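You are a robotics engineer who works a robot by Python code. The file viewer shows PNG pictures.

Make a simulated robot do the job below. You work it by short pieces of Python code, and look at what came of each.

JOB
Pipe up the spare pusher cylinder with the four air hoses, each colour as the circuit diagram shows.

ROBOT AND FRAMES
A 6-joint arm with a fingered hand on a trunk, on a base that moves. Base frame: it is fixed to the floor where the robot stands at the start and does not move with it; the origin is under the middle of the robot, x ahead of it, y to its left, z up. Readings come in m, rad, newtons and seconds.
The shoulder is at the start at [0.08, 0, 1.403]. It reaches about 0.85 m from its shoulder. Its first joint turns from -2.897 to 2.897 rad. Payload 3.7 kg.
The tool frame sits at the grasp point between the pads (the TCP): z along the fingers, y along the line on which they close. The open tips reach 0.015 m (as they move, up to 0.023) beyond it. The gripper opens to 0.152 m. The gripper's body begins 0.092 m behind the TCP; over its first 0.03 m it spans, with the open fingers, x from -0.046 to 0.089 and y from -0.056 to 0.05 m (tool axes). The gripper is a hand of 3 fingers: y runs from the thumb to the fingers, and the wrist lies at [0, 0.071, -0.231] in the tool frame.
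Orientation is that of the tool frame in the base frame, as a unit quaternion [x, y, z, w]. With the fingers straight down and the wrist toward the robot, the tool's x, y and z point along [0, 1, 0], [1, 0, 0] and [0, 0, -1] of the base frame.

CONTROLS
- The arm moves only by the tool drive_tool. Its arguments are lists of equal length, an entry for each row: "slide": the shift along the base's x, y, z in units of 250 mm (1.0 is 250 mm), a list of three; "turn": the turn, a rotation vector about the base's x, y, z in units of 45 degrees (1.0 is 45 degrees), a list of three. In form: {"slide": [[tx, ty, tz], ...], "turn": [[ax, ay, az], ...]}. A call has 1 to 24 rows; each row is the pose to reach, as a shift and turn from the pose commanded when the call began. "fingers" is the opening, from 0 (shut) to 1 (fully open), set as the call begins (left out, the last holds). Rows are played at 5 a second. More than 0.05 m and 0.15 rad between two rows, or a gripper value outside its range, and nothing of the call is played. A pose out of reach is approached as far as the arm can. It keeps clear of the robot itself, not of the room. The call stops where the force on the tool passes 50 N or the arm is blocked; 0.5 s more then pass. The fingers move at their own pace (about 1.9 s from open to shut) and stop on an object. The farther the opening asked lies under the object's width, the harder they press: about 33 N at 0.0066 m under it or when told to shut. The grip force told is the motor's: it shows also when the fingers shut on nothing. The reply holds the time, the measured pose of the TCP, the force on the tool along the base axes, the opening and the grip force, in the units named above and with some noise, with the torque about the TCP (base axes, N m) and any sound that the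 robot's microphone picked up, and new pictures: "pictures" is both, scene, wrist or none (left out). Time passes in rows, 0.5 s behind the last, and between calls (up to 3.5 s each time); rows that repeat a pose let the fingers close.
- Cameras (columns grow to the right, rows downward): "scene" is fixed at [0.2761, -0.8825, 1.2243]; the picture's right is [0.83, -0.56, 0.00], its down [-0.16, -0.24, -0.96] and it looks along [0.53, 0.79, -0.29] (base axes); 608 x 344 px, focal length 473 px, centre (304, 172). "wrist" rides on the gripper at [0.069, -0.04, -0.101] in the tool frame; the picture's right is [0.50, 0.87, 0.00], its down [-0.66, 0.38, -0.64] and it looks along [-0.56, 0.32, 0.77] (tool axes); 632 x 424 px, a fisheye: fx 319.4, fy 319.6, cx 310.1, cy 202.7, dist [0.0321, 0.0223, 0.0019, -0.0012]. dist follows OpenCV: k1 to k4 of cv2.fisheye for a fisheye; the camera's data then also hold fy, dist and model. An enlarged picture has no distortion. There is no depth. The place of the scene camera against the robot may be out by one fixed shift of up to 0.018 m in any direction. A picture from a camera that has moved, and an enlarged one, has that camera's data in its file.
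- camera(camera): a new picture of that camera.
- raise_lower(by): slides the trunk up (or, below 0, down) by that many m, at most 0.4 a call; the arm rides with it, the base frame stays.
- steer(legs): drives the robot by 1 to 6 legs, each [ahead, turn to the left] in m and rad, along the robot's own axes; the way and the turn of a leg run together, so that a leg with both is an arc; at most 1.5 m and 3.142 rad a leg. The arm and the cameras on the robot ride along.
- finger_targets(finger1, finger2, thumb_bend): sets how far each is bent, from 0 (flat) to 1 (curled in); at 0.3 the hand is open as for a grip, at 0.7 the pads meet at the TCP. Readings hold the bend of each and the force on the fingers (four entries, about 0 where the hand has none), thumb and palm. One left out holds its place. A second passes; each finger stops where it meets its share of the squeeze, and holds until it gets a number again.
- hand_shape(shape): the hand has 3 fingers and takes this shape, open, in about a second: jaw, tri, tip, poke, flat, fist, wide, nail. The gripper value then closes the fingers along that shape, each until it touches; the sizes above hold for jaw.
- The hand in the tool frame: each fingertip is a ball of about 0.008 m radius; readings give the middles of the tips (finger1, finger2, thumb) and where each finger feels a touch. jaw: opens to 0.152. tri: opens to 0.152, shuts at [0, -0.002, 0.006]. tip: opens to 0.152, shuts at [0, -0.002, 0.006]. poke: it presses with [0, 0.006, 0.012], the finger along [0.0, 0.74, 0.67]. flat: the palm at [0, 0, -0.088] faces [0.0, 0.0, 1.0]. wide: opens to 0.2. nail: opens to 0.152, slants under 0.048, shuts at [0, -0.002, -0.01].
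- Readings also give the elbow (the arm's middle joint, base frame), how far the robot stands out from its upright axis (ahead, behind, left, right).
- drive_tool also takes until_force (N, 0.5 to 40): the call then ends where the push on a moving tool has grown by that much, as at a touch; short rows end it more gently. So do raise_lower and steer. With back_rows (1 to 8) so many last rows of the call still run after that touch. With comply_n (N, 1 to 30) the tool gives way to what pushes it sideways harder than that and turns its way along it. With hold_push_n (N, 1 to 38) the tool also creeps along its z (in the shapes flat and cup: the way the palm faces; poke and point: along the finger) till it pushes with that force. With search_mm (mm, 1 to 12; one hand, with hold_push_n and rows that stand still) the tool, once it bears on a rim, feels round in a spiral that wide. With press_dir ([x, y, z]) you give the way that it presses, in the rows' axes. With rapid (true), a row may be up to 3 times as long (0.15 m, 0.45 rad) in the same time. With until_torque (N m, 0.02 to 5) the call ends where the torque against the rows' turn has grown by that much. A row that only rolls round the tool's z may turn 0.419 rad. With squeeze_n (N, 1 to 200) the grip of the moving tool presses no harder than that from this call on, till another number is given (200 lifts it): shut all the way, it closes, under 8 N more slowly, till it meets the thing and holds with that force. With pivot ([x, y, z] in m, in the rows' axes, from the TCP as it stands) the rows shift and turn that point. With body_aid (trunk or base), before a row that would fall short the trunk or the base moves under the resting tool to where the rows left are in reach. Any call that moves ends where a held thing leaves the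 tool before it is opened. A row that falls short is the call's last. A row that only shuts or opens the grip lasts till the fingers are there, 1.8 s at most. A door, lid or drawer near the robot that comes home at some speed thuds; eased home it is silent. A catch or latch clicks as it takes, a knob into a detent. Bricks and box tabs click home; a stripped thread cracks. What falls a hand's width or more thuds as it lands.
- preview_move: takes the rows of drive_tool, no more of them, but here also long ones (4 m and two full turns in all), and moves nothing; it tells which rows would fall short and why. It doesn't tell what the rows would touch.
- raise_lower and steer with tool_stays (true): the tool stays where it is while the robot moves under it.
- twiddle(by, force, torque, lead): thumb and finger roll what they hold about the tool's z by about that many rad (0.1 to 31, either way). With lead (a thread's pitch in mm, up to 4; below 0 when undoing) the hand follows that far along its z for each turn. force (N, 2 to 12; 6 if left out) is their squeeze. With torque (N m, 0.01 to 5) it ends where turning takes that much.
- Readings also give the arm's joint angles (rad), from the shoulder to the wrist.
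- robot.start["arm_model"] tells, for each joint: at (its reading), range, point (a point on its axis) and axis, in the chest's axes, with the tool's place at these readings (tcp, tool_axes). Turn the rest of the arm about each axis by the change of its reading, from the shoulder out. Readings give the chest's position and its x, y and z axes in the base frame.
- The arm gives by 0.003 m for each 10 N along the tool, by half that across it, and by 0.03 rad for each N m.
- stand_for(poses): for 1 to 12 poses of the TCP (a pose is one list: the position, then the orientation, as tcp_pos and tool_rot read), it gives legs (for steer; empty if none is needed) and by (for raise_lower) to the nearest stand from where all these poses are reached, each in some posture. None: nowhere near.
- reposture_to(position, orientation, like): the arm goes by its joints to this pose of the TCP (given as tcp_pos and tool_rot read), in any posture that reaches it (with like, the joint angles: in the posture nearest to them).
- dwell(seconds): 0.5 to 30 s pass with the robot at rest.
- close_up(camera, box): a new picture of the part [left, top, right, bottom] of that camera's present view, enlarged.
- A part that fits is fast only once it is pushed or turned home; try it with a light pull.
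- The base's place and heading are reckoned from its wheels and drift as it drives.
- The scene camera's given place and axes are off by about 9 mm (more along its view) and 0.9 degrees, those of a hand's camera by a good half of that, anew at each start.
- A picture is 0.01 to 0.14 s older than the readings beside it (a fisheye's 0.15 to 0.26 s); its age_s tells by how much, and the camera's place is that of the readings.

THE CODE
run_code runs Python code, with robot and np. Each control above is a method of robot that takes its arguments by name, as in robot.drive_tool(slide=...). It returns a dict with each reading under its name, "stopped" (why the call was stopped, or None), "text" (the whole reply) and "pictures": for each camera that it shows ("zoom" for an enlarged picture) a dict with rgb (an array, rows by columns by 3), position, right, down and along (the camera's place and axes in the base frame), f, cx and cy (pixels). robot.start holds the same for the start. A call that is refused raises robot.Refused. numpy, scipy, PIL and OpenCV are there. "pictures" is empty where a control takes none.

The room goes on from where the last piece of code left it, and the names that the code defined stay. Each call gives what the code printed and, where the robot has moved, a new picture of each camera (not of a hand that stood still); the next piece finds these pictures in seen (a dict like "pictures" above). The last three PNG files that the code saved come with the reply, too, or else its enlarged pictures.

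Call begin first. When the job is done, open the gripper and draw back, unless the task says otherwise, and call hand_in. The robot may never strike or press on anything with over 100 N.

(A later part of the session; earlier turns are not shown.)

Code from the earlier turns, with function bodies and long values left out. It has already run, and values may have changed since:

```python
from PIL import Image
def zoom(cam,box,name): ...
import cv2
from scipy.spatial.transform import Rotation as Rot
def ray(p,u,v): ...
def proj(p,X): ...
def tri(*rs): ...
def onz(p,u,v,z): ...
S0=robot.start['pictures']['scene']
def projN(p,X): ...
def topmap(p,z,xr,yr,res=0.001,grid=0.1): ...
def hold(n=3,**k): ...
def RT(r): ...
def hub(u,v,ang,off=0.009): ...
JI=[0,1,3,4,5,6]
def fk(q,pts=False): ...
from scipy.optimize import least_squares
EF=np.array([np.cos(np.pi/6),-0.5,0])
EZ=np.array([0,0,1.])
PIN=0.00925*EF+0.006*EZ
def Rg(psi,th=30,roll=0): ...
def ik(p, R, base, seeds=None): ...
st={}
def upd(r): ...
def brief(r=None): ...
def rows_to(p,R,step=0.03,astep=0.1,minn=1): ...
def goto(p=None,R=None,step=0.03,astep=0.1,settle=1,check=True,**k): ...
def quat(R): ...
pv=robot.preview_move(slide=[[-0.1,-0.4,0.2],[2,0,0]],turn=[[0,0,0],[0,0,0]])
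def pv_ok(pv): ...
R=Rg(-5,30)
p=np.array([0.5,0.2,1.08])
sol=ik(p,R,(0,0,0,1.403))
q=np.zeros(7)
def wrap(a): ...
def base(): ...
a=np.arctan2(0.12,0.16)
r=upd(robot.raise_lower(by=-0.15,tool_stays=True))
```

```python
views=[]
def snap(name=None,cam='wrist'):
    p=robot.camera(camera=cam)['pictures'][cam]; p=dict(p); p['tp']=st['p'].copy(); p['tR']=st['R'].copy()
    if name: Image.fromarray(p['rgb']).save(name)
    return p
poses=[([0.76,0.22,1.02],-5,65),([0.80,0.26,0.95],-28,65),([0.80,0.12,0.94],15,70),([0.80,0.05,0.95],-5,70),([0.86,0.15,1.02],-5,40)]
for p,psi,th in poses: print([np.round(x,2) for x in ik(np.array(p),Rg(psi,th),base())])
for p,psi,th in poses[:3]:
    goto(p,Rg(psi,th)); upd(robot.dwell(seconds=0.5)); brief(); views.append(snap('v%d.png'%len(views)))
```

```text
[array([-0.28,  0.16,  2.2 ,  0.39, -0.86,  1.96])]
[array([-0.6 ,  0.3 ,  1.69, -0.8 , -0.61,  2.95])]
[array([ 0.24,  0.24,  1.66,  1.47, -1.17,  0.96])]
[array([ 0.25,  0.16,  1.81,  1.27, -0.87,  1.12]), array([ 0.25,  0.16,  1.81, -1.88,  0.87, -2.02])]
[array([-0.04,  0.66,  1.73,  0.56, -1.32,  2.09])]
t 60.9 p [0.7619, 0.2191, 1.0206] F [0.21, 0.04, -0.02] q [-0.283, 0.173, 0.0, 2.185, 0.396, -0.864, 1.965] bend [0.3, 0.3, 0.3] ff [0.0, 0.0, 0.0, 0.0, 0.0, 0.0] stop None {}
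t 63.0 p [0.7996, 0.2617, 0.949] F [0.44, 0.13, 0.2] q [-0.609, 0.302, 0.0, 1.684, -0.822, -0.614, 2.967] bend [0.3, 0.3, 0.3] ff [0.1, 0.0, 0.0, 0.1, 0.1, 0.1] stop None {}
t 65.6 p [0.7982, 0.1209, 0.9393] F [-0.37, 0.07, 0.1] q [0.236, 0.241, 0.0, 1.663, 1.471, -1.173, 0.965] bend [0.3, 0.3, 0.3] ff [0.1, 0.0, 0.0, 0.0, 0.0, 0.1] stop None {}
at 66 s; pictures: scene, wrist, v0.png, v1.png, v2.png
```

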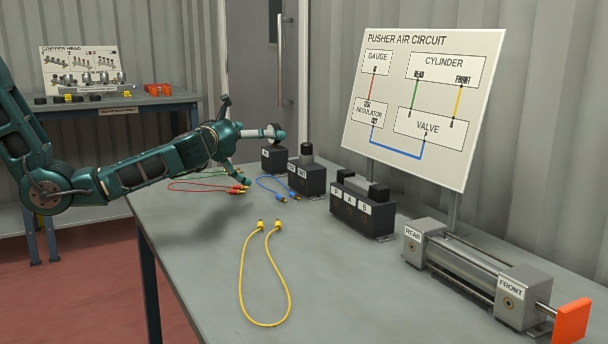

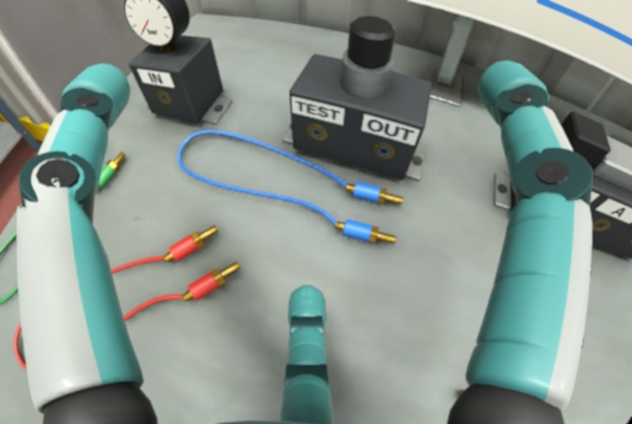

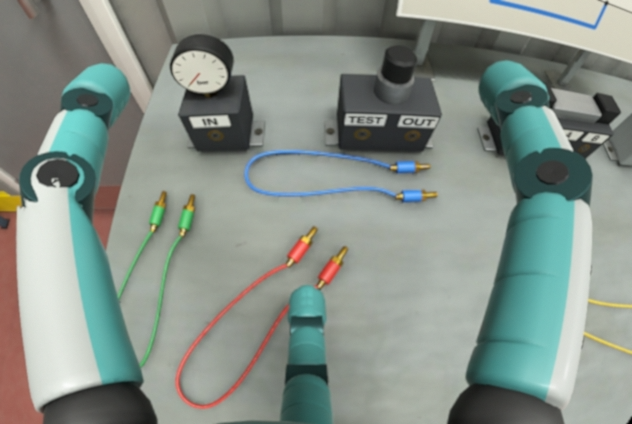

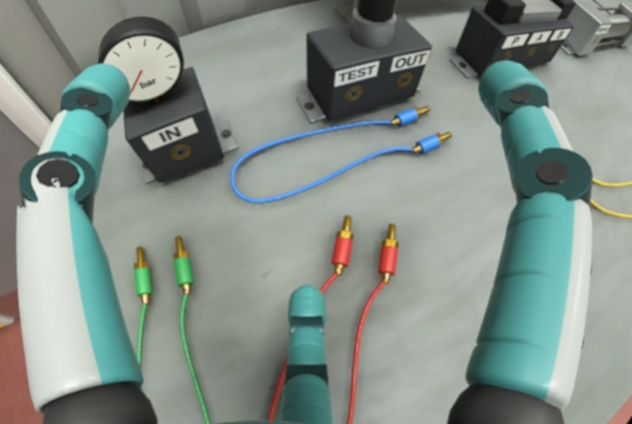

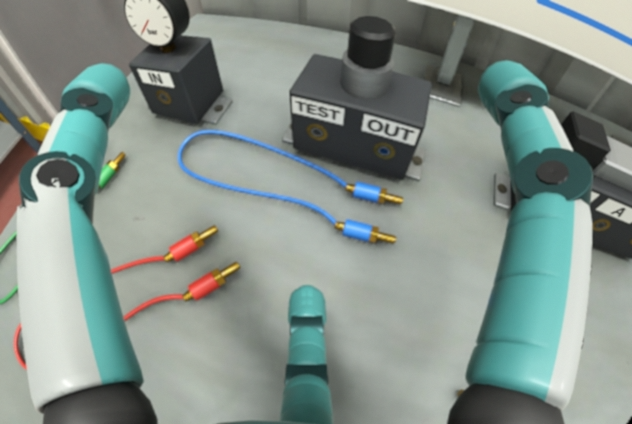

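```python
def zat(X,half=40,cam='wrist',name=None,p=None):
    p=p or (snap(cam=cam) if cam=='wrist' else S0)
    u,v=proj(p,X); H,Wd=p['rgb'].shape[:2]
    hw=half if cam=='wrist' else half*608/344
    box=[max(0,u-hw),max(0,v-half),min(Wd,u+hw),min(H,v+half)]
    z=dict(robot.close_up(camera=cam,box=[int(round(b)) for b in box])['pictures']['zoom']); z['tp']=st['p'].copy(); z['tR']=st['R'].copy()
    if name: Image.fromarray(z['rgb']).save(name)
    return z
zr=zat([0.92,0.11,0.845],55,name='a.png')
for p,psi,th in poses[3:]+[([0.83,0.26,0.97],0,35)]:
    goto(p,Rg(psi,th)); upd(robot.dwell(seconds=0.5)); brief(); views.append(snap())
zp=zat([0.785,0.2,0.813],55,name='b.png')
Image.fromarray(np.hstack([views[3]['rgb'],views[4]['rgb']])).save('c.png')
```

```text
t 67.4 p [0.8011, 0.0472, 0.9485] F [-0.31, -0.15, 0.11] q [0.243, 0.173, 0.0, 1.798, 1.269, -0.871, 1.117] bend [0.3, 0.3, 0.3] ff [0.0, 0.0, 0.1, 0.1, 0.0, 0.0] stop None {}
t 69.8 p [0.8605, 0.1498, 1.0231] F [0.4, 0.01, -0.02] q [-0.052, 0.665, 0.0, 1.731, 0.55, -1.326, 2.1] bend [0.3, 0.3, 0.3] ff [0.1, 0.0, 0.0, 0.1, 0.0, 0.0] stop None {}
t 71.8 p [0.8291, 0.2616, 0.9689] F [0.31, 0.17, -0.22] q [-0.272, 0.585, 0.0, 1.703, 0.438, -1.253, 2.189] bend [0.3, 0.3, 0.3] ff [0.1, 0.1, 0.0, 0.0, 0.0, 0.1] stop None {}
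at 72 s; pictures: scene, wrist, a.png, b.png, c.png
```

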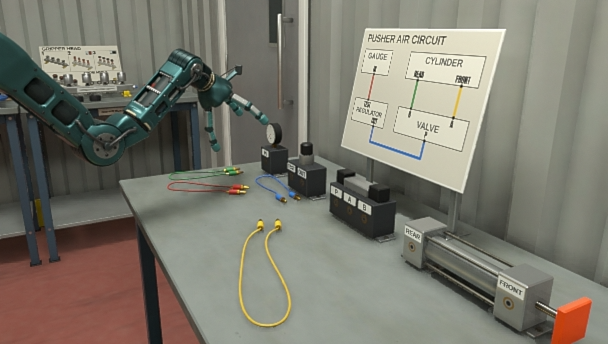

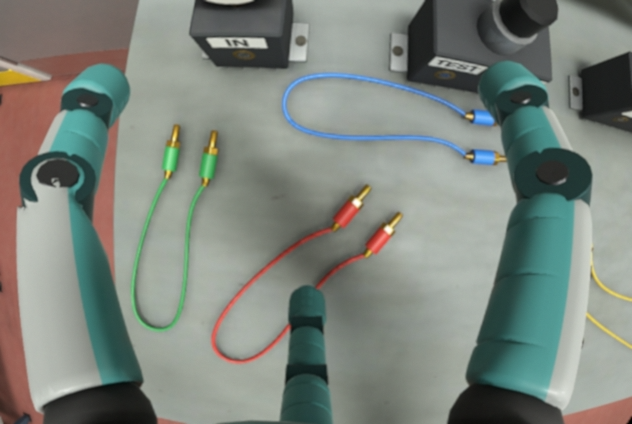

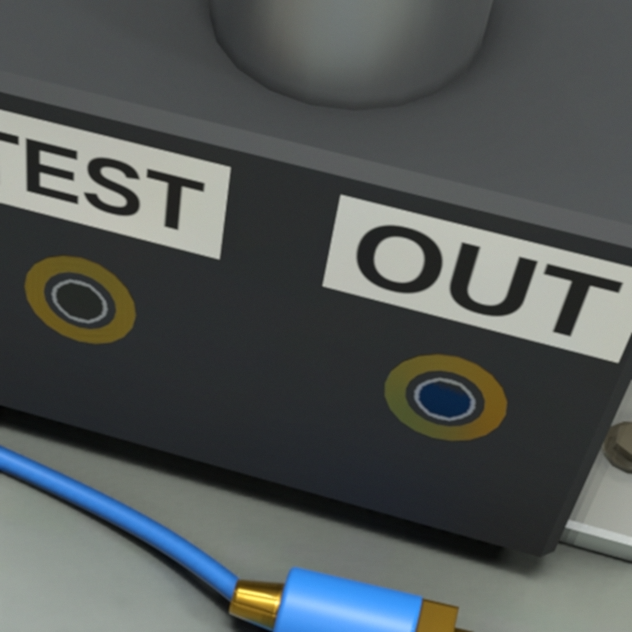

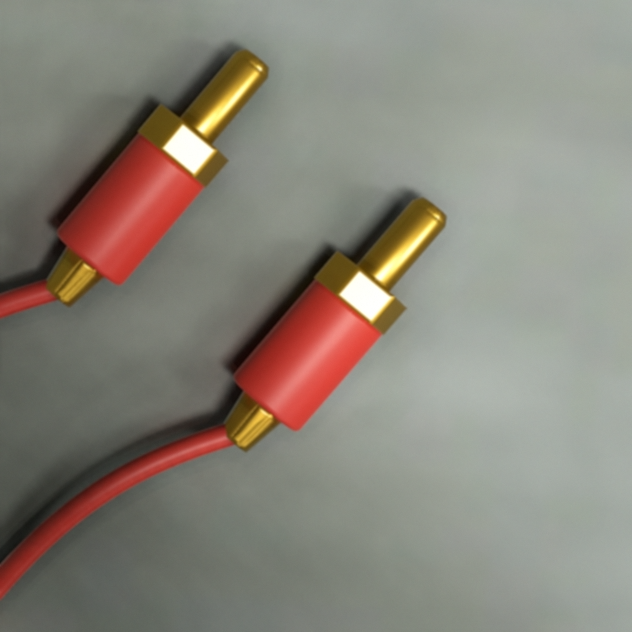

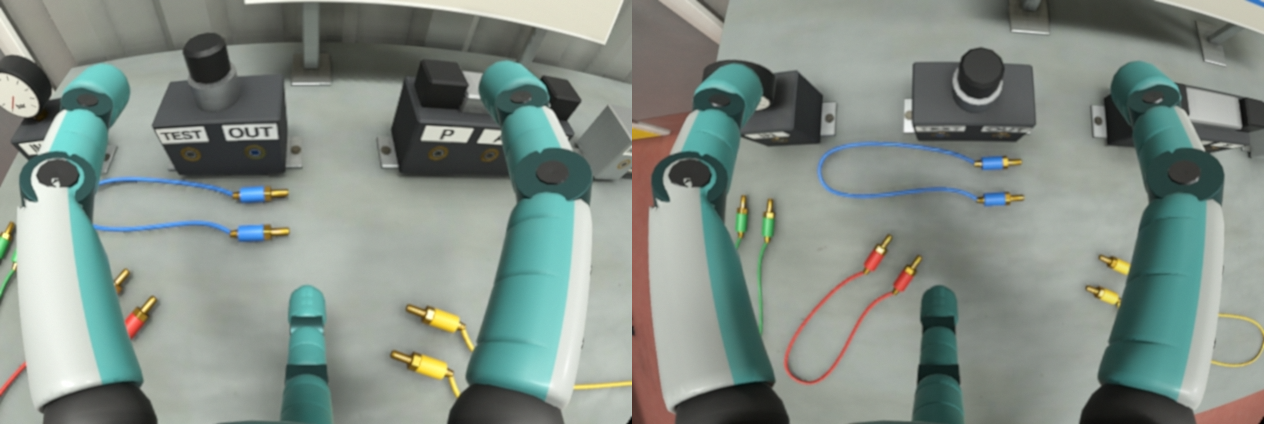

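```python
def cmask(rgb,col):
    f=rgb.astype(float); R_,G,B=f[...,0],f[...,1],f[...,2]
    if col=='red': return (R_>1.5*G)&(R_>1.5*B)&(R_>90)&(G<B*1.45)
    if col=='blue': return (B>1.35*R_)&(B>1.15*G)&(B>90)
    if col=='green': return (G>1.3*R_)&(G>1.25*B)&(G>70)
    if col=='yellow': return (R_>1.5*B)&(G>1.35*B)&(R_>120)
    if col=='ring': return (R_-B>14)&(G-B>8)&(R_<170)
def refine(p,uv,col):
    u,v=int(uv[0]),int(uv[1]); h=18
    m=cmask(p['rgb'],col).astype('u1')
    if col=='ring':
        h=13; sub=m[v-h:v+h+1,u-h:u+h+1]; ys,xs=np.nonzero(sub)
        hull=cv2.convexHull(np.c_[xs,ys].astype('i4')); M=cv2.moments(hull)
        return np.array([u-h+M['m10']/M['m00'],v-h+M['m01']/M['m00']])
    m=cv2.morphologyEx(m,cv2.MORPH_CLOSE,np.ones((3,3),'u1')); m=cv2.morphologyEx(m,cv2.MORPH_OPEN,cv2.getStructuringElement(cv2.MORPH_ELLIPSE,(7,7)))
    n,lab,stt,cen=cv2.connectedComponentsWithStats(m); i=1+np.argmin(np.linalg.norm(cen[1:]-uv,axis=1)); return cen[i]
man={0:dict(IN=(213,135),TEST=(363,136),OUT=(414,136),r1=(332,269),r2=(300,251),b1=(411,196),b2=(406,167),g1=(187,218),g2=(158,215)),
1:dict(IN=(181,152),TEST=(353,93),OUT=(405,80),r1=(388,261),r2=(342,250),b1=(429,143),b2=(407,117),g1=(183,272),g2=(142,283)),
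2:dict(IN=(164,97),TEST=(317,132),OUT=(384,151),r1=(203,286),r2=(185,247),b1=(357,230),b2=(367,192)),
3:dict(TEST=(190,154),OUT=(255,152),b1=(250,233),b2=(251,194)),
4:dict(r1=(904-632,279),r2=(874-632,259),b1=(994-632,199),b2=(992-632,163),g1=(768-632,225)),
5:dict(r1=(379,240),r2=(346,213),g1=(208,167),g2=(171,160))}
obs=[]
for i,d in man.items():
    for n,uv in d.items():
        col={'r':'red','b':'blue','g':'green'}.get(n[0],'ring'); x=refine(views[i],np.array(uv,float),col)
        if np.linalg.norm(x-uv)>2.5: print('off',i,n,x,uv); x=np.array(uv,float)
        obs.append((i,n,x))
names=sorted({o[1] for o in obs})
X0={n:tri(*[ray(views[i],*x) for i,m,x in obs if m==n]) for n in names}
for n in names: print(n,X0[n])
CAL=np.zeros(6)
def fix(p,c=None):
    c=CAL if c is None else c
    Rc=np.array([p['right'],p['down'],p['along']]).T; R2=Rc@Rot.from_rotvec(c[3:]).as_matrix()
    q=dict(p); q['position']=p['position']+Rc@c[:3]; q['right'],q['down'],q['along']=R2.T; return q
def res(x):
    c=x[:6]; X=dict(zip(names,x[6:].reshape(-1,3))); V=[fix(v,c) for v in views]
    return np.r_[np.concatenate([proj(V[i],X[n])-uv for i,n,uv in obs]),c[:3]/0.004*0.5,c[3:]/0.008*0.5]
x0=np.r_[np.zeros(6),np.concatenate([X0[n][0] for n in names])]
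o=least_squares(res,x0); print(np.std(res(x0)),np.std(o.fun),o.x[:6]); 
cov=np.linalg.inv(o.jac.T@o.jac)*np.var(o.fun); print(np.sqrt(np.diag(cov))[:9])
for n,X in zip(names,o.x[6:].reshape(-1,3)): print(n,X)
```

```text
off 0 TEST [361.8963 133.6678] (363, 136)
off 0 r1 [328.6561 271.7684] (332, 269)
off 2 r2 [182.5117 248.25  ] (185, 247)
off 4 r1 [270.0852 281.3363] (272, 279)
IN (array([0.9348, 0.3159, 0.8442]), [0.0006, 0.0018, 0.0014])
OUT (array([0.9169, 0.0861, 0.8425]), [0.0015, 0.0017, 0.0004, 0.0006])
TEST (array([0.9203, 0.1462, 0.8432]), [0.0034, 0.0029, 0.0004, 0.0002])
b1 (array([0.8531, 0.0938, 0.8122]), [0.0017, 0.0019, 0.0012, 0.0011, 0.0014])
b2 (array([0.8922, 0.0929, 0.8122]), [0.0017, 0.0016, 0.001, 0.0012, 0.0013])
g1 (array([0.8457, 0.3553, 0.8129]), [0.0017, 0.0012, 0.0018, 0.0021])
g2 (array([0.8563, 0.3963, 0.8058]), [0.0012, 0.0013, 0.0002])
r1 (array([0.7753, 0.1985, 0.8115]), [0.0032, 0.0016, 0.0044, 0.0002, 0.0019])
r2 (array([0.8   , 0.2296, 0.811 ]), [0.0015, 0.0022, 0.0015, 0.0021, 0.0023])
1.266732658920104 0.7240440305768133 [ 0.0064  0.006   0.0069  0.018  -0.0094  0.0056]
[0.0011 0.0012 0.0009 0.0031 0.0031 0.0023 0.0012 0.0009 0.0016]
IN [0.9357 0.3115 0.8412]
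OUT [0.9174 0.0824 0.838 ]
TEST [0.9215 0.1422 0.8387]
b1 [0.8537 0.0907 0.8078]
b2 [0.8924 0.0897 0.8085]
g1 [0.8458 0.3504 0.8101]
g2 [0.8551 0.3894 0.8069]
r1 [0.7759 0.1956 0.8074]
r2 [0.8008 0.2258 0.8074]
at 72 s; pictures: none, as the robot has not moved
```

```python
def ring(z,X,n=(np.cos(-0.085),np.sin(-0.085),0),dbg=None):
    # rectify on the face plane, find the brass ring's outer edge
    n=np.array(n); l=np.cross([0,0,1.],n); up=np.array([0,0,1.]); s=0.0001; g=np.arange(-200,201)*s
    G=np.array(X)+(-g)[None,:,None]*l+(-g)[:,None,None]*up
    u,v=projN(z,G); im=cv2.remap(z['rgb'],u.astype('f4'),v.astype('f4'),cv2.INTER_LINEAR,borderMode=cv2.BORDER_REPLICATE)
    f=cv2.GaussianBlur(im.astype('f4'),(0,0),1.5); ch=(f[...,0]+f[...,1])/2-f[...,2]
    k=np.zeros((201,201),'f4'); rr=np.hypot(*np.mgrid[-100:101,-100:101]); k[(rr>60)&(rr<82)]=1; k/=k.sum(); k2=((rr>92)&(rr<100))|((rr<50)&(rr>42)); k-=k2/k2.sum()
    sc=cv2.filter2D(ch,-1,k)[80:-80,80:-80]; cy,cx=np.array(np.unravel_index(sc.argmax(),sc.shape))+80.
    for it in range(2):
        P=[]
        for a in np.linspace(0,2*np.pi,72,endpoint=False):
            r_=np.arange(70,104,0.5); pr=cv2.remap(ch,(cx+r_*np.cos(a)).astype('f4')[None],(cy+r_*np.sin(a)).astype('f4')[None],cv2.INTER_LINEAR)[0]
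            d=-np.gradient(cv2.GaussianBlur(pr[None],(0,0),3)[0]); i=d.argmax(); P.append((cx+r_[i]*np.cos(a),cy+r_[i]*np.sin(a)))
        P=np.array(P); o=least_squares(lambda x:np.hypot(P[:,0]-x[0],P[:,1]-x[1])-x[2],[cx,cy,88],loss='soft_l1'); cx,cy,rad=o.x
    Xc=np.array(X)-(cx-200)*s*l-(cy-200)*s*up
    if dbg is not None:
        im=im.copy(); cv2.circle(im,(int(round(cx)),int(round(cy))),int(rad),(255,0,0),1); dbg.append(cv2.resize(im,(150,150),interpolation=cv2.INTER_AREA))
    return proj(z,Xc),rad*s,float(np.median(np.abs(o.fun)))
PORT=dict(IN=np.array([0.935,0.315,0.843]),TEST=np.array([0.9205,0.146,0.842]),OUT=np.array([0.917,0.086,0.842]),P=np.array([0.893,-0.075,0.842]))
def visible(p,X):
    u,v=proj(p,X)
    if not(20<u<612 and 18<v<400): return False
    s=p['rgb'][int(v)-12:int(v)+13,int(u)-12:int(u)+13].astype(float)
    teal=(s[...,1]>s[...,0]*1.4)&(s[...,2]>s[...,0]*1.3)&(s[...,1]>50)&(s[...,2]<s[...,1]*1.15)
    return teal.mean()<0.01 and not(u<110 and v>160)
cal=[];dbg=[]
def collect(names_):
    p=snap()
    for n in names_:
        if visible(p,PORT[n]):
            z=zat(PORT[n],26,p=p); uv,rad,e=ring(z,PORT[n],dbg=dbg); cal.append((n,z,uv,rad,e))
def mosaic(L,name,w=8):
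    L=list(L)+[np.zeros_like(L[0])]*((-len(L))%w); Image.fromarray(np.vstack([np.hstack(L[i:i+w]) for i in range(0,len(L),w)])).save(name)
poses=[([0.78,0.24,0.96],-5,65,0),([0.80,0.26,0.95],-28,70,0),([0.76,0.22,0.98],-5,70,25),([0.78,0.16,0.98],-5,65,-30),([0.80,0.12,0.94],15,75,0),([0.80,0.05,0.94],-5,80,0),([0.74,0.08,0.98],-22,60,0),([0.81,0.12,0.95],-5,48,0)]
for p,psi,th,ro in poses:
    if not ik(np.array(p),Rg(psi,th,ro),base()): print('skip',p); continue
    try: goto(p,Rg(psi,th,ro))
    except Exception as e: print(e); continue
    upd(robot.dwell(seconds=0.7)); collect(PORT)
mosaic(dbg,'a.png'); print([(c[0],round(c[3],4),round(c[4],2)) for c in cal])
```

```text
skip [0.8, 0.26, 0.95]
[('IN', np.float64(0.0096), 0.73), ('TEST', np.float64(0.0096), 0.75), ('OUT', np.float64(0.0096), 0.75), ('P', np.float64(0.0092), 1.45), ('IN', np.float64(0.0095), 0.73), ('TEST', np.float64(0.0095), 0.55), ('TEST', np.float64(0.0097), 0.92), ('OUT', np.float64(0.0098), 0.64), ('P', np.float64(0.0094), 1.31), ('IN', np.float64(0.0096), 0.91), ('TEST', np.float64(0.0096), 0.69), ('OUT', np.float64(0.0097), 0.61), ('TEST', np.float64(0.0096), 0.7), ('OUT', np.float64(0.0097), 0.58), ('P', np.float64(0.0092), 0.73), ('TEST', np.float64(0.0095), 0.76), ('OUT', np.float64(0.0096), 0.74), ('P', np.float64(0.0092), 0.62), ('TEST', np.float64(0.0096), 1.19), ('OUT', np.float64(0.0097), 0.97)]
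at 88 s; pictures: scene, wrist, a.png
```

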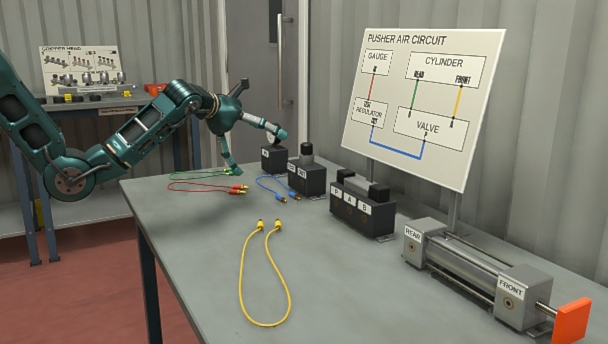

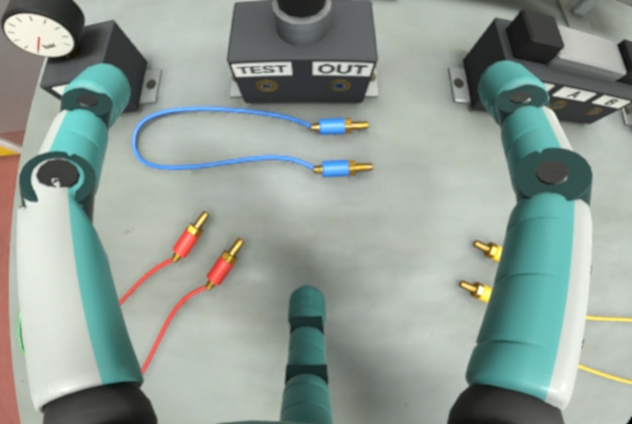

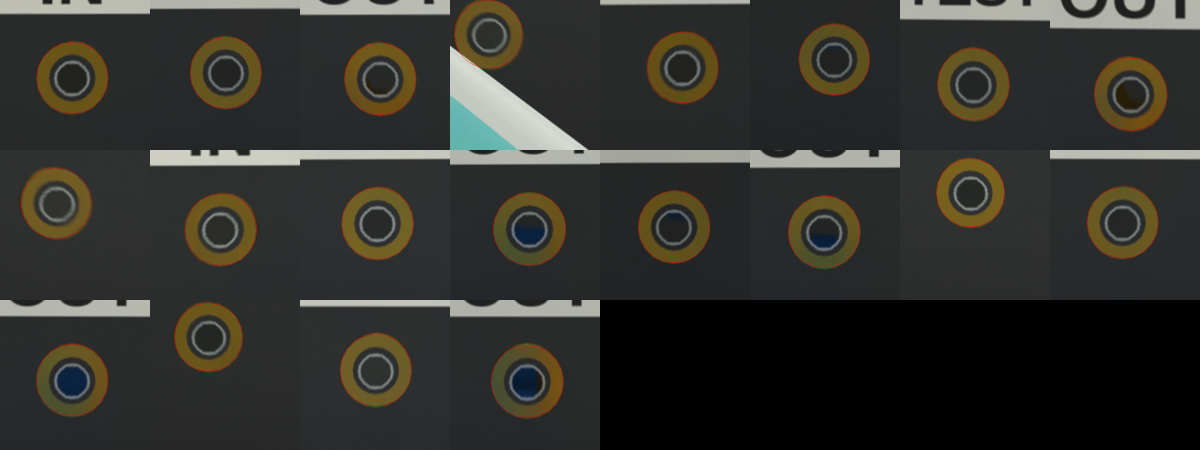

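```python
def bundle(cal,fitcal=True,c0=None):
    nm=sorted({c[0] for c in cal})
    def res(x):
        c=x[:6] if fitcal else CAL; X=dict(zip(nm,x[6:].reshape(-1,3))); out=[]
        for n,z,uv,rad,e in cal:
            o_,d=ray(fix(z,c),*uv); v=X[n]-o_; out.append(np.cross(v,d)*1000)
        return np.r_[np.concatenate(out),x[:3]/0.005*0.2,x[3:6]/0.009*0.2]
    o=least_squares(res,np.r_[np.zeros(6),np.concatenate([PORT[n] for n in nm])])
    cov=np.linalg.inv(o.jac.T@o.jac)*np.var(o.fun[:-6])*1.5
    print('rms mm',np.std(o.fun[:-6]),'cal',o.x[:6],'sd',np.sqrt(np.diag(cov))[:9])
    print(np.linalg.norm(o.fun[:-6].reshape(-1,3),axis=1).round(2))
    return o.x[:6],dict(zip(nm,o.x[6:].reshape(-1,3)))
c,Xs=bundle(cal); print(Xs)
c_,Xs_=bundle(cal,False); print(Xs_)
Wt=dict(cal[-1][1]); 
p=snap(); pf=fix(p,c)
for t in [(0.0731,0.042,0.006),(-0.0731,0.042,0.006),(0,-0.0842,0.006)]:
    X=st['p']+st['R']@np.array(t); print(proj(p,X),proj(pf,X))
```

```text
rms mm 0.3088281671404415 cal [-0.0004  0.0043  0.0036  0.0095  0.0102  0.0109] sd [0.0012 0.0009 0.0005 0.003  0.0033 0.0014 0.0009 0.0007 0.0012]
[1.11 0.8  0.55 0.27 0.51 0.98 0.32 0.18 0.26 0.79 0.52 0.59 0.4  0.32 0.09 0.27 0.32 0.33 0.49 0.14]
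{'IN': array([0.9367, 0.3116, 0.8392]), 'OUT': array([0.9128, 0.0828, 0.8412]), 'P': array([ 0.8942, -0.0779,  0.8446]), 'TEST': array([0.9189, 0.1421, 0.8409])}
rms mm 0.8212931688805514 cal [0. 0. 0. 0. 0. 0.] sd [0.0251 0.0251 0.0251 0.0453 0.0453 0.0453 0.0022 0.0014 0.0022]
[0.94 0.29 0.72 1.32 1.72 3.3  2.37 2.01 2.34 0.9  0.45 1.1  0.8  0.14 1.26 0.86 1.05 1.2  0.4  0.58]
{'IN': array([0.9347, 0.3146, 0.8433]), 'OUT': array([0.9156, 0.0858, 0.8415]), 'P': array([ 0.8993, -0.0772,  0.8435]), 'TEST': array([0.9202, 0.1457, 0.8429])}
[497.1259  96.7961] [496.8217  84.2776]
[307.4044 296.8541] [305.8386 294.6615]
[116.9713  98.0308] [109.7751  88.877 ]
at 88 s; pictures: none, as the robot has not moved
```

```python
CAL=c.copy(); PORT.update(Xs)
zf=fix(zp)
g=lambda u,v:onz(zf,u,v,0.809)
tip_=g(435,203); hx=g(370,280); b0=g(348,305); b1_=g(267,402); fe=g(236,440)
print('stem',np.linalg.norm(tip_-hx),'hex',np.linalg.norm(hx-b0),'body',np.linalg.norm(b0-b1_),'ferr',np.linalg.norm(b1_-fe),'dia',np.linalg.norm(g(235,378)-g(297,430)),'stemdia',np.linalg.norm(g(392,226)-g(423,251)),'hexdia',np.linalg.norm(g(336,251)-g(406,308)))
print(tip_,b1_,np.degrees(np.arctan2(*(tip_-b1_)[1::-1])))
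seeds=[[a,0.6,1.3,j5,j6,j7] for a in (0,) for j5 in (-2,-1,0,1,2) for j6 in (-1.2,0.5) for j7 in (-2.5,0,2.5)]
for th in (15,22,30):
  for b in [base(),(0.2,0.3,0,1.25)]:
    R=Rg(-93,th); print(th,b,[np.round(x,2) for x in ik(np.array([0.853,0.09,0.81])-R@PIN,R,b,seeds)])
for k in (120,-120):
    R=Rg(-93,25)@Rot.from_euler('z',k,degrees=True).as_matrix(); print(k,[np.round(x,2) for x in ik(np.array([0.853,0.09,0.81]),R,base(),seeds)])
```

```text
stem 0.016981374613952372 hex 0.005634283929792392 body 0.021494264334350324 ferr 0.008389181899074978 dia 0.014027849173675826 stemdia 0.006855963792015171 hexdia 0.015566211830257444
[0.7999 0.1744 0.809 ] [0.7663 0.203  0.809 ] -40.36187277540983
15 (0.1594, 0.1219, -0.068, 1.2557) []
15 (0.2, 0.3, 0, 1.25) [array([ 0.2 ,  0.77,  0.92, -0.53, -1.  , -2.72])]
22 (0.1594, 0.1219, -0.068, 1.2557) []
22 (0.2, 0.3, 0, 1.25) [array([ 0.15,  0.76,  0.89, -0.69, -0.97, -2.64])]
30 (0.1594, 0.1219, -0.068, 1.2557) []
30 (0.2, 0.3, 0, 1.25) [array([ 0.1 ,  0.76,  0.81, -0.9 , -0.95, -2.53]), array([0.1 , 0.76, 0.81, 2.24, 0.95, 0.61])]
120 []
-120 []
at 88 s; pictures: none, as the robot has not moved
```

```python
PIN=0.0087*EF+0.006*EZ
sd=[[0.1,0.76,0.81,2.24,0.9,0.61],[0.1,0.76,0.81,-0.9,-0.95,-2.53]]
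for bx,by in [(0.16,0.12),(0.19,0.2),(0.19,0.28),(0.2,0.35)]:
  for cz in (1.18,1.24,1.3):
    for th,ro in ((30,0),(30,-6),(30,6)):
      R=Rg(-93,th,ro); s=ik(np.array([0.853,0.09,0.81])-R@PIN,R,(bx,by,-0.08,cz),sd)
      if s: print(bx,by,cz,th,ro,[np.round(x,2) for x in s])
```

```text
0.16 0.12 1.18 30 0 [array([-0.32,  1.11,  0.34, -1.05, -1.16, -2.2 ])]
0.16 0.12 1.18 30 6 [array([-0.33,  0.94,  0.69, -1.05, -1.2 , -2.27])]
0.19 0.2 1.18 30 0 [array([-0.19,  0.81,  0.99, -0.9 , -1.24, -2.58])]
0.19 0.2 1.18 30 -6 [array([-0.18,  0.9 ,  0.82, -0.87, -1.26, -2.61])]
0.19 0.2 1.18 30 6 [array([-0.19,  0.73,  1.11, -0.93, -1.21, -2.54])]
0.19 0.2 1.24 30 0 [array([-0.19,  0.81,  0.74, -0.98, -1.1 , -2.38])]
0.19 0.2 1.24 30 -6 [array([-0.18,  0.96,  0.47, -0.98, -1.08, -2.35])]
0.19 0.2 1.24 30 6 [array([-0.19,  0.72,  0.9 , -1.02, -1.08, -2.34])]
0.19 0.2 1.3 30 6 [array([-0.19,  0.82,  0.46,  1.93,  0.93,  1.17]), array([-0.19,  0.82,  0.46, -1.21, -0.93, -1.98])]
0.19 0.28 1.18 30 0 [array([-0.03,  0.8 ,  1.01, -0.82, -1.14, -2.7 ])]
0.19 0.28 1.18 30 -6 [array([-0.03,  0.89,  0.84, -0.81, -1.16, -2.72])]
0.19 0.28 1.18 30 6 [array([-0.04,  0.72,  1.13, -0.84, -1.1 , -2.65])]
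0.19 0.28 1.24 30 0 [array([-0.03,  0.8 ,  0.77, -0.92, -0.99, -2.49])]
0.19 0.28 1.24 30 -6 [array([-0.03,  0.93,  0.52, -0.93, -0.98, -2.47])]
0.19 0.28 1.24 30 6 [array([-0.04,  0.71,  0.93, -0.95, -0.96, -2.45])]
0.19 0.28 1.3 30 6 [array([-0.04,  0.79,  0.52,  1.96,  0.8 ,  1.06]), array([-0.04,  0.79,  0.52, -1.18, -0.8 , -2.09])]
0.2 0.35 1.18 30 0 [array([ 0.1 ,  0.79,  1.03, -0.74, -1.05, -2.81])]
0.2 0.35 1.18 30 -6 [array([ 0.09,  0.87,  0.87, -0.74, -1.08, -2.83])]
0.2 0.35 1.18 30 6 [array([ 0.1 ,  0.71,  1.15, -0.75, -1.01, -2.76])]
0.2 0.35 1.24 30 0 [array([0.1 , 0.79, 0.8 , 2.29, 0.89, 0.53]), array([ 0.1 ,  0.79,  0.8 , -0.85, -0.89, -2.61])]
0.2 0.35 1.24 30 -6 [array([0.09, 0.91, 0.56, 2.27, 0.89, 0.54]), array([ 0.09,  0.91,  0.56, -0.87, -0.89, -2.6 ])]
0.2 0.35 1.24 30 6 [array([0.1 , 0.7 , 0.94, 2.27, 0.86, 0.58]), array([ 0.1 ,  0.7 ,  0.94, -0.87, -0.86, -2.57])]
0.2 0.35 1.3 30 6 [array([0.1 , 0.78, 0.56, 2.  , 0.69, 0.95]), array([ 0.1 ,  0.78,  0.56, -1.14, -0.69, -2.19])]
at 88 s; pictures: none, as the robot has not moved
```

```python
def drive_to(x,y,h=-0.085,amax=0.6):
    b=base(); d=np.array([x-b[0],y-b[1]]); s=np.sign(np.cross([np.cos(h),np.sin(h),0],[d[0],d[1],0])[2])
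    h1=h-s*amax; h2=h+s*amax
    l=np.linalg.solve(np.array([[np.cos(h1),np.cos(h2)],[np.sin(h1),np.sin(h2)]]),d)
    legs=[[0,wrap(h1-b[2])],[l[0],0],[0,h2-h1],[l[1],0],[0,h-h2]]
    legs=[[float(a),float(t)] for a,t in legs]; print(np.round(legs,3).tolist())
    return upd(robot.steer(legs=legs))
goto([0.74,0.14,1.05],Rg(-5,45))
r=drive_to(0.19,0.24); brief(); print(base())
r=upd(robot.finger_targets(finger2=1.0)); r=upd(robot.finger_targets(finger1=0.58,thumb_bend=0.58)); print(r['bend'],r['fingertips'])
R=Rg(-40,30); print(ik(np.array([0.8008,0.2258,0.81])-R@PIN,R,base()),ik(np.array([0.8008,0.2258,0.88])-R@PIN,R,base()))
goto(np.array([0.8008,0.2258,0.88])-R@PIN,R); upd(robot.dwell(seconds=0.5)); brief()
```

```text
[[0.0, -0.617], [-0.094, 0.0], [0.0, 1.2], [0.119, 0.0], [0.0, -0.6]]
t 98.2 p [0.7725, 0.2479, 1.048] F [0.6, 0.5, 0.2] q [-0.01, 0.426, 0.0, 2.304, 0.564, -1.546, 2.211] bend [0.3, 0.3, 0.3] ff [0.0, 0.0, 0.0, 0.0, 0.0, 0.0] stop None {}
(0.1897, 0.2385, -0.088, 1.2555)
[0.57, 0.97, 0.37] [[0.0287, 0.0166, 0.0062], [0.0195, -0.0111, -0.0396], [-0.0002, -0.0328, 0.0062]]
[array([-0.2155,  0.2492,  1.6812, -0.1407, -0.8948,  2.7694])] [array([-0.2156,  0.3192,  1.8576, -0.1207, -1.1391,  2.7317])]
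t 103.3 p [0.7929, 0.232, 0.8817] F [-0.21, -0.22, 0.2] q [-0.216, 0.314, 0.0, 1.862, -0.124, -1.138, 2.728] bend [0.57, 1.0, 0.58] ff [0.0, 0.1, 0.0, 0.0, 0.0, 0.0] stop None {}
at 103 s; pictures: scene, wrist
```

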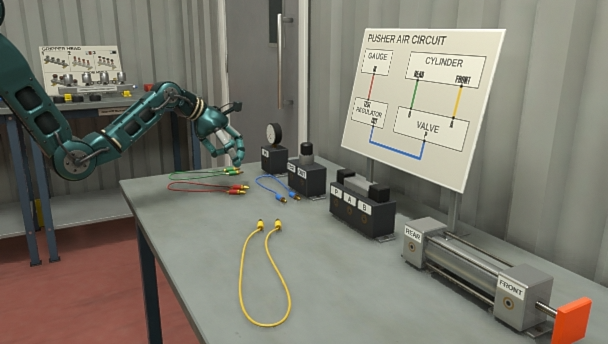

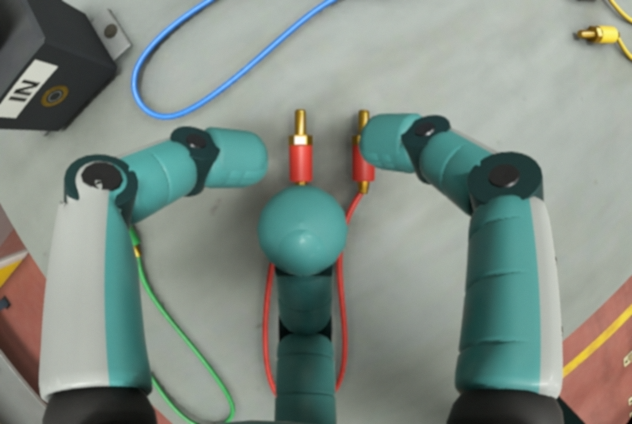

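```python
def rectify(z,C,psi,pitch=0,L=0.04,Wd=0.025,s=0.0001):
    a=np.array([np.cos(np.radians(psi))*np.cos(np.radians(pitch)),np.sin(np.radians(psi))*np.cos(np.radians(pitch)),np.sin(np.radians(pitch))]); l=np.array([-np.sin(np.radians(psi)),np.cos(np.radians(psi)),0])
    ga=np.arange(L,-L-s/2,-s); gl=np.arange(Wd,-Wd-s/2,-s)
    G=np.array(C)+ga[:,None,None]*a+gl[None,:,None]*l
    u,v=projN(fix(z),G)
    return cv2.remap(z['rgb'],u.astype('f4'),v.astype('f4'),cv2.INTER_LINEAR),a,l,ga,gl
def pmask(im,col):
    h=cv2.cvtColor(cv2.GaussianBlur(im,(0,0),1.0),cv2.COLOR_RGB2HSV).astype(int); H,S,V=h[...,0],h[...,1],h[...,2]
    m=(S>95)&(V>35)&((H<38)|(H>165))
    if col=='blue': m|=(S>70)&(H>98)&(H<125)&(V>50)
    if col=='green': m|=(S>80)&(H>45)&(H<76)&(V>45)
    m|=(V>235)
    m=cv2.morphologyEx(m.astype('u1'),cv2.MORPH_CLOSE,np.ones((15,15),'u1'))
    return m
def plugfit(z,C,psi,col,name=None,pitch=0,back=0.04):
    # C: guess of the body's middle. returns body middle, heading, tip
    C=np.array(C,float)
    for it in range(3):
        im,a,l,ga,gl=rectify(z,C,psi,pitch); m=pmask(im,col)
        n,lab,stt,cen=cv2.connectedComponentsWithStats(m)
        w=np.exp(-((ga[:,None]-0.008)/0.015)**2-(gl[None,:]/0.006)**2); i=1+np.argmax([w[lab==k].sum() for k in range(1,n)]); mm=lab==i
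        rows=np.nonzero(mm.sum(1)>15)[0]; t=rows[0]; A=[];Cn=[];wd=[]
        for r_ in range(t+25,min(t+int(back*1e4),len(ga))):
            x=np.nonzero(mm[r_])[0]
            if len(x)==0: continue
            wdt=(x[-1]-x[0]+1)*0.1; d=(r_-t)*0.1
            if (d<13 and 5.5<wdt<8.6) or (d>23 and 12.8<wdt<15.6): A.append(ga[r_]);Cn.append((gl[x[0]]+gl[x[-1]])/2); wd.append((d,wdt))
        if len(A)<10: print('few rows'); break
        k,b=np.polyfit(A,Cn,1); tip=C+ga[t]*a+(k*ga[t]+b)*l; psi=psi+np.degrees(np.arctan(k))
        a2=a+k*l; a2/=np.linalg.norm(a2); C=tip-0.0325*a2
    im,a,l,ga,gl=rectify(z,C,psi,pitch); im=im.copy()
    for x0,x1,hw in [(0.0325,0.0165,0.0035),(0.0165,0.011,0.0078),(0.011,-0.011,0.007)]:
        cv2.rectangle(im,(int(250-hw*1e4),int(400-x0*1e4)),(int(250+hw*1e4),int(400-x1*1e4)),(255,0,255),1)
    if name: Image.fromarray(im).save(name)
    wd=np.array(wd).reshape(-1,2)
    print('plug C',C,'psi %.1f'%psi,'tip',tip,'w stem %.2f body %.2f n %d/%d'%(np.median(wd[wd[:,0]<14,1]) if (wd[:,0]<14).any() else 0,np.median(wd[wd[:,0]>14,1]) if (wd[:,0]>14).any() else 0,(wd[:,0]<14).sum(),(wd[:,0]>14).sum()))
    return C,psi,tip
ZP=0.809
z=zat([0.806,0.222,ZP],60); C,psi,tip=plugfit(z,[0.8008,0.2258,ZP],-40,'red','a.png')
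```

```text
plug C [0.7994 0.2303 0.809 ] psi -40.1 tip [0.8242 0.2094 0.809 ] w stem 6.70 body 14.50 n 105/169
at 103 s; pictures: a.png
```

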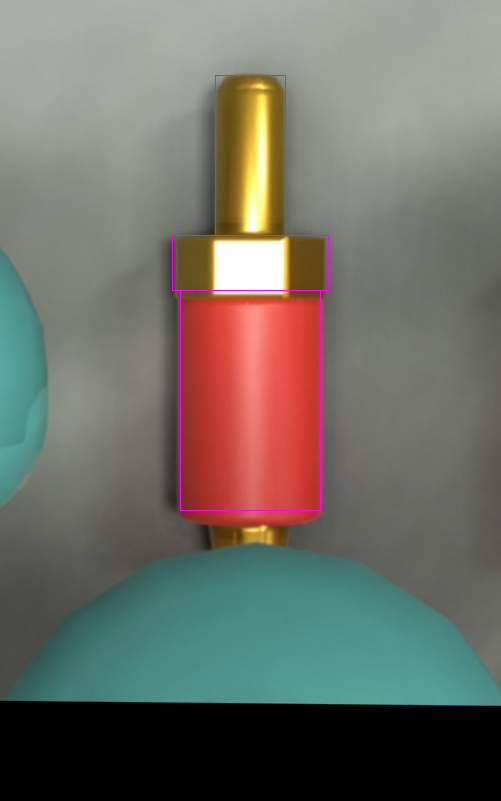

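```python
def avec(psi): return np.array([np.cos(np.radians(psi)),np.sin(np.radians(psi)),0])
def lvec(psi): return np.array([-np.sin(np.radians(psi)),np.cos(np.radians(psi)),0])
UP=np.array([0,0,1.])
def tips(n=1):
    T=[];
    for i in range(n): T.append(upd(robot.dwell(seconds=0.5))['fingertips'])
    return np.mean(T,0)
def pinch(): return st['p']+st['R']@PIN
def gopin(X,R=None,**k):
    R=st['R'] if R is None else R
    return goto(np.array(X)-R@PIN,R,**k)
r=upd(robot.finger_targets(finger1=0.62,thumb_bend=0.62)); T=tips(3); print(T,st['r']['bend'],np.linalg.norm(T[0]-T[2]))
R=Rg(psi,30); G=C-0.002*avec(psi)
gopin(G+UP*0.025,R); tips(); brief(); print(pinch())
z=zat(C+0.008*avec(psi),75); C,psi,tip=plugfit(z,C,psi,'red','a.png')
```

```text
[[ 0.0214  0.0123  0.0056]
 [ 0.018  -0.0111 -0.0465]
 [ 0.0001 -0.0171  0.0013]] [0.62, 1.0, 0.63] 0.0365587198900618
t 107.8 p [0.79, 0.2388, 0.8343] F [-0.09, -0.15, -0.15] q [-0.229, 0.26, 0.0, 1.758, -0.141, -0.984, 2.772] bend [0.62, 1.0, 0.63] ff [0.1, 0.2, 0.0, 0.1, 0.0, 0.1] stop None {}
[0.7981 0.232  0.8334]
plug C [0.8005 0.2289 0.809 ] psi -40.5 tip [0.8252 0.2078 0.809 ] w stem 6.70 body 14.70 n 105/169
at 108 s; pictures: scene, wrist, a.png
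```

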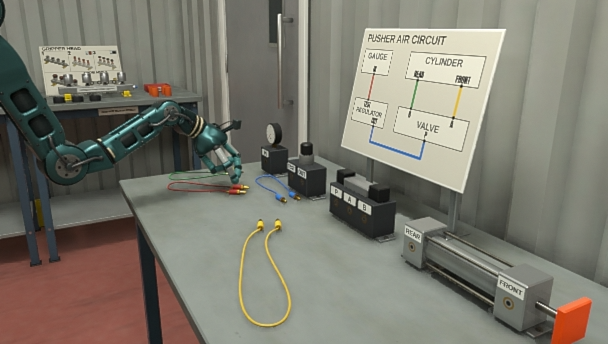

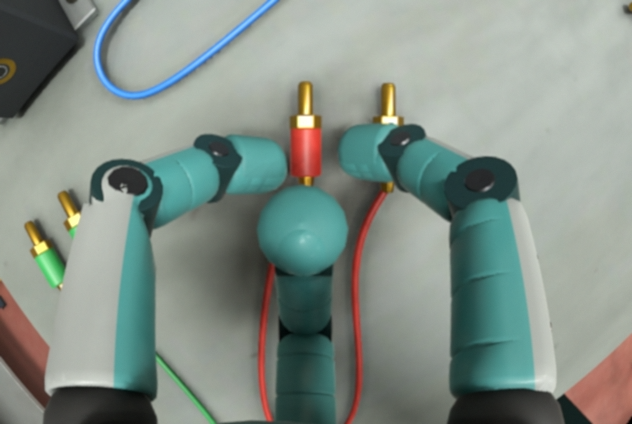

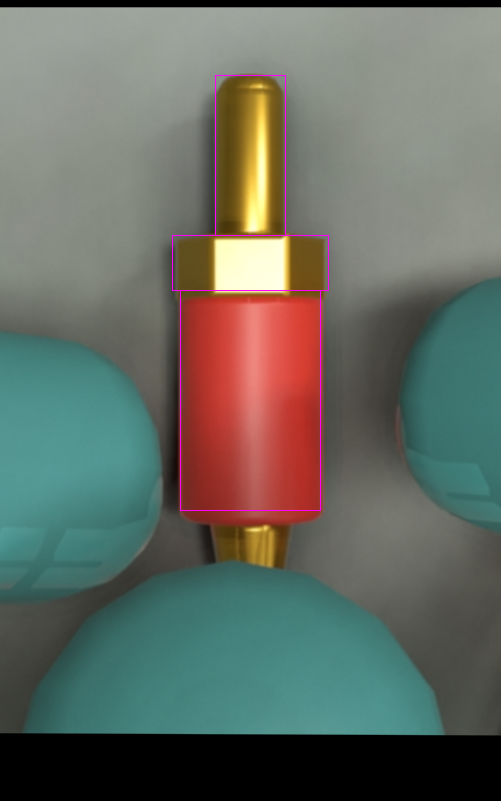

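```python
gopin(G+UP*0.06)
upd(robot.finger_targets(finger1=0.55))
for b in [0.5,0.55,0.58,0.59,0.6,0.61,0.62,0.64,0.66,0.7,0.66,0.62,0.6,0.58,0.55]:
    upd(robot.finger_targets(thumb_bend=b)); T=tips(2); print(b,st['r']['bend'],T[2])
```

```text
0.5 [0.55, 1.0, 0.41] [ 0.0004 -0.036   0.0016]
0.55 [0.55, 1.0, 0.56] [ 0.0003 -0.0285  0.0007]
0.58 [0.55, 1.0, 0.59] [ 0.0007 -0.0246  0.001 ]
0.59 [0.55, 1.0, 0.6] [ 0.0002 -0.0227  0.0008]
0.6 [0.55, 1.0, 0.61] [-0.0004 -0.0196  0.0005]
0.61 [0.55, 1.0, 0.62] [ 0.0003 -0.018   0.0011]
0.62 [0.55, 1.0, 0.63] [-0.0007 -0.0172  0.0005]
0.64 [0.55, 1.0, 0.65] [-0.0002 -0.0139  0.0004]
0.66 [0.55, 1.0, 0.67] [ 0.0008 -0.0094  0.0008]
0.7 [0.55, 1.0, 0.72] [ 0.0002 -0.0031  0.0013]
0.66 [0.55, 1.0, 0.67] [-0.0001 -0.0102  0.0006]
0.62 [0.55, 1.0, 0.63] [-0.0001 -0.0169  0.0012]
0.6 [0.55, 1.0, 0.62] [-0.0001 -0.0199  0.0007]
0.58 [0.55, 1.0, 0.59] [-0.0003 -0.0253  0.0018]
0.55 [0.55, 1.0, 0.57] [ 0.0008 -0.0289  0.0012]
at 139 s; pictures: scene, wrist
```

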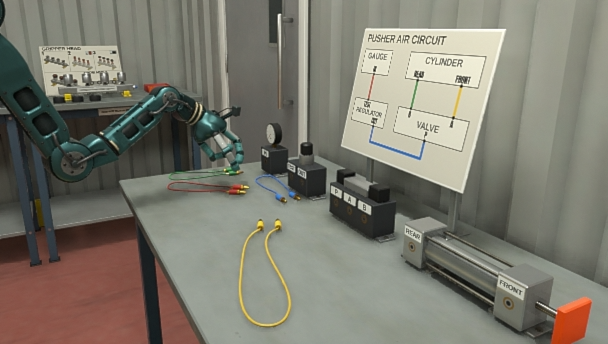

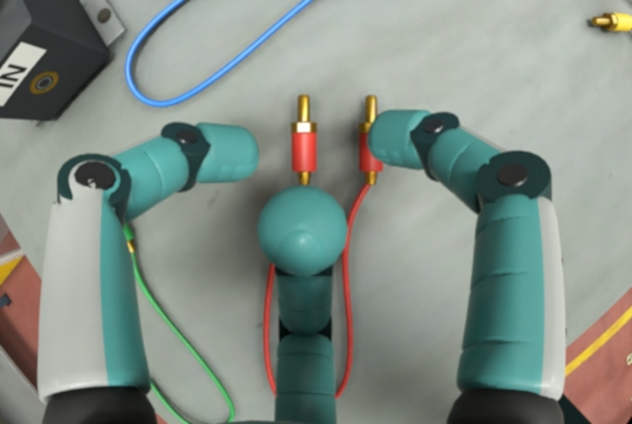

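```python
gopin(G+UP*0.09)
for trial in range(3):
    upd(robot.hand_shape(shape='tip')); upd(robot.dwell(seconds=1))
    upd(robot.finger_targets(finger2=1.0)); tips()
    upd(robot.finger_targets(finger1=0.62,thumb_bend=0.62)); tips(); T=tips(2); print('A',st['r']['bend'],T[0],T[2])
    upd(robot.finger_targets(finger1=0.66,thumb_bend=0.66)); T=tips(2); print('B',st['r']['bend'],T[0],T[2])
    upd(robot.finger_targets(finger1=0.62,thumb_bend=0.62)); T=tips(2); print('C',st['r']['bend'],T[0],T[2])
    upd(robot.finger_targets(finger1=0.66,thumb_bend=0.66)); T=tips(2); print('D',st['r']['bend'],T[0],T[2])
    upd(robot.finger_targets(finger1=0.5,thumb_bend=0.45))
```

```text
A [0.62, 1.0, 0.63] [0.0199 0.0122 0.0053] [ 0.0002 -0.0177 -0.0005]
B [0.66, 1.0, 0.67] [0.0144 0.0074 0.006 ] [-0.0005 -0.0109  0.0007]
C [0.62, 1.0, 0.63] [0.0197 0.0112 0.0066] [ 0.0002 -0.0165  0.0009]
D [0.66, 1.0, 0.67] [0.014  0.0081 0.0066] [ 0.0003 -0.0103  0.001 ]
A [0.62, 1.0, 0.63] [0.0198 0.012  0.0057] [-0.0006 -0.0171  0.001 ]
B [0.66, 1.0, 0.67] [0.0139 0.0077 0.0062] [-0.0003 -0.0094  0.0011]
C [0.62, 1.0, 0.63] [0.0199 0.0115 0.0065] [ 0.0004 -0.0176  0.0013]
D [0.66, 1.0, 0.67] [0.0143 0.0083 0.0062] [-0.0008 -0.0094  0.0012]
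A [0.62, 1.0, 0.63] [0.0213 0.012  0.006 ] [ 0.0002 -0.0176  0.0018]
B [0.66, 1.0, 0.67] [0.0142 0.0078 0.0061] [ 0.0007 -0.0097  0.0013]
C [0.62, 1.0, 0.63] [0.0199 0.0126 0.0065] [ 0.0006 -0.0176  0.0016]
D [0.66, 1.0, 0.67] [0.0138 0.008  0.0054] [ 0.0004 -0.0103  0.0007]
at 180 s; pictures: scene, wrist
```

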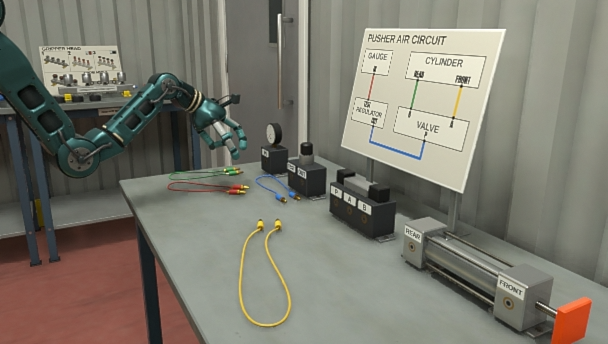

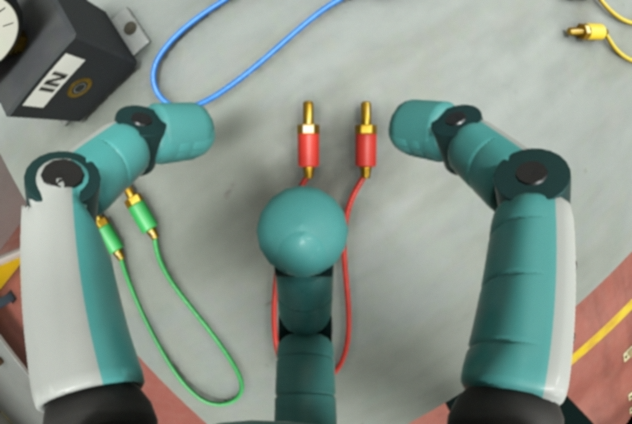

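```python
tT=np.array([0,-0.0171,0.001]); tF=np.array([0.0148,0.00855,0.006])
ER=(tF-tT)/np.linalg.norm(tF-tT); EZ=np.array([0,0,1.]); EZ=EZ-ER*(EZ@ER); EZ/=np.linalg.norm(EZ); EF=np.cross(ER,EZ); PIN=(tT+tF)/2
print(EF,ER,EZ,PIN)
def pinch_open(t=0.59,f=0.625):
    upd(robot.finger_targets(finger1=f,thumb_bend=t)); T=tips(2); print('tips',T[0],T[2],'d %.4f'%np.linalg.norm(T[0]-T[2])); return T
upd(robot.finger_targets(finger1=0.62,thumb_bend=0.62)); pinch_open()
R=Rg(psi,30); G=C-0.002*avec(psi)
gopin(G+UP*0.022,R); tips(); brief(); print(pinch())
z=zat(C+0.008*avec(psi),75); C,psi,tip=plugfit(z,C,psi,'red','a.png')
R=Rg(psi,30); G=C-0.002*avec(psi)
gopin(G+UP*0.008,R,step=0.005); tips(); print(pinch(),G)
r=gopin(G-UP*0.006,R,step=0.001,until_force=2.0,settle=0,check=False); brief(); print(pinch()); print(r['text'])
```

```text
[ 0.8662 -0.4998  0.    ] [0.4928 0.8541 0.1665] [-0.0832 -0.1442  0.986 ] [ 0.0074 -0.0043  0.0035]
tips [0.0218 0.0116 0.0061] [ 0.     -0.0227  0.0011] d 0.0409
t 184.7 p [0.794, 0.238, 0.8293] F [0.01, 0.01, 0.04] q [-0.302, 0.353, 0.0, 1.616, -0.356, -1.072, 2.88] bend [0.62, 1.0, 0.6] ff [0.0, 0.0, 0.0, 0.0, 0.1, 0.1] stop None {}
[0.8005 0.2316 0.8306]
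plug C [0.8009 0.2313 0.809 ] psi -40.4 tip [0.8257 0.2103 0.809 ] w stem 6.90 body 14.90 n 105/153
[0.798  0.2327 0.8174] [0.7994 0.2326 0.809 ]
STOPPED stopped in row 13: the force on the tool changed by as much as was asked; the commanded pose now lies on the row's line, as far along as the tool got
t 189.2 p [0.7928, 0.2389, 0.8066] F [0.6, -0.4, -0.2] q [-0.304, 0.333, 0.0, 1.562, -0.367, -1.002, 2.902] bend [0.62, 1.0, 0.59] ff [0.1, 0.1, 0.0, 0.0, 0.0, 0.0] stop stopped in row 13: the force on the tool changed by as much as was asked; the commanded pose now lies on the row's line, as far along as the tool got {}
[0.7994 0.2326 0.8079]
time: 189.2
tcp_pos: [0.7928, 0.2389, 0.8066]
tool_rot: [0.775, -0.57, 0.25, 0.103]
ft_force: [0.6, -0.4, -0.2]
ft_torque: [0.0, 0.01, -0.01]
opening: 0.0245
gripper_force: 0.0
shape: fingers
bend: [0.62, 1.0, 0.59]
finger forces: [0.1, 0.1, 0.0, 0.0, 0.0, 0.0]
fingertips: [[0.0218, 0.0116, 0.0061], [0.018, -0.0113, -0.0473], [0.0004, -0.0207, -0.0018]]
joint angles: [-0.304, 0.333, 0.0, 1.562, -0.367, -1.002, 2.902]
elbow: [0.4126, 0.2647, 0.945]
joints allow a turn about the tool's z of: [0.0, -2.094]
trunk travel left (down, up): [-0.617, 0.223]
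robot x, y, heading: [0.1897, 0.2385, -0.087]
stands out: [0.657, 0.268, 0.304, 0.304]
chest position: [0.189, 0.2389, 1.2555]
chest axes: [[0.9961, -0.0879, 0.0001], [0.0879, 0.9961, -0.0001], [-0.0001, 0.0001, 1.0]]
stopped in row 13: the force on the tool changed by as much as was asked; the commanded pose now lies on the row's line, as far along as the tool got
at 189 s; pictures: scene, wrist, a.png
```

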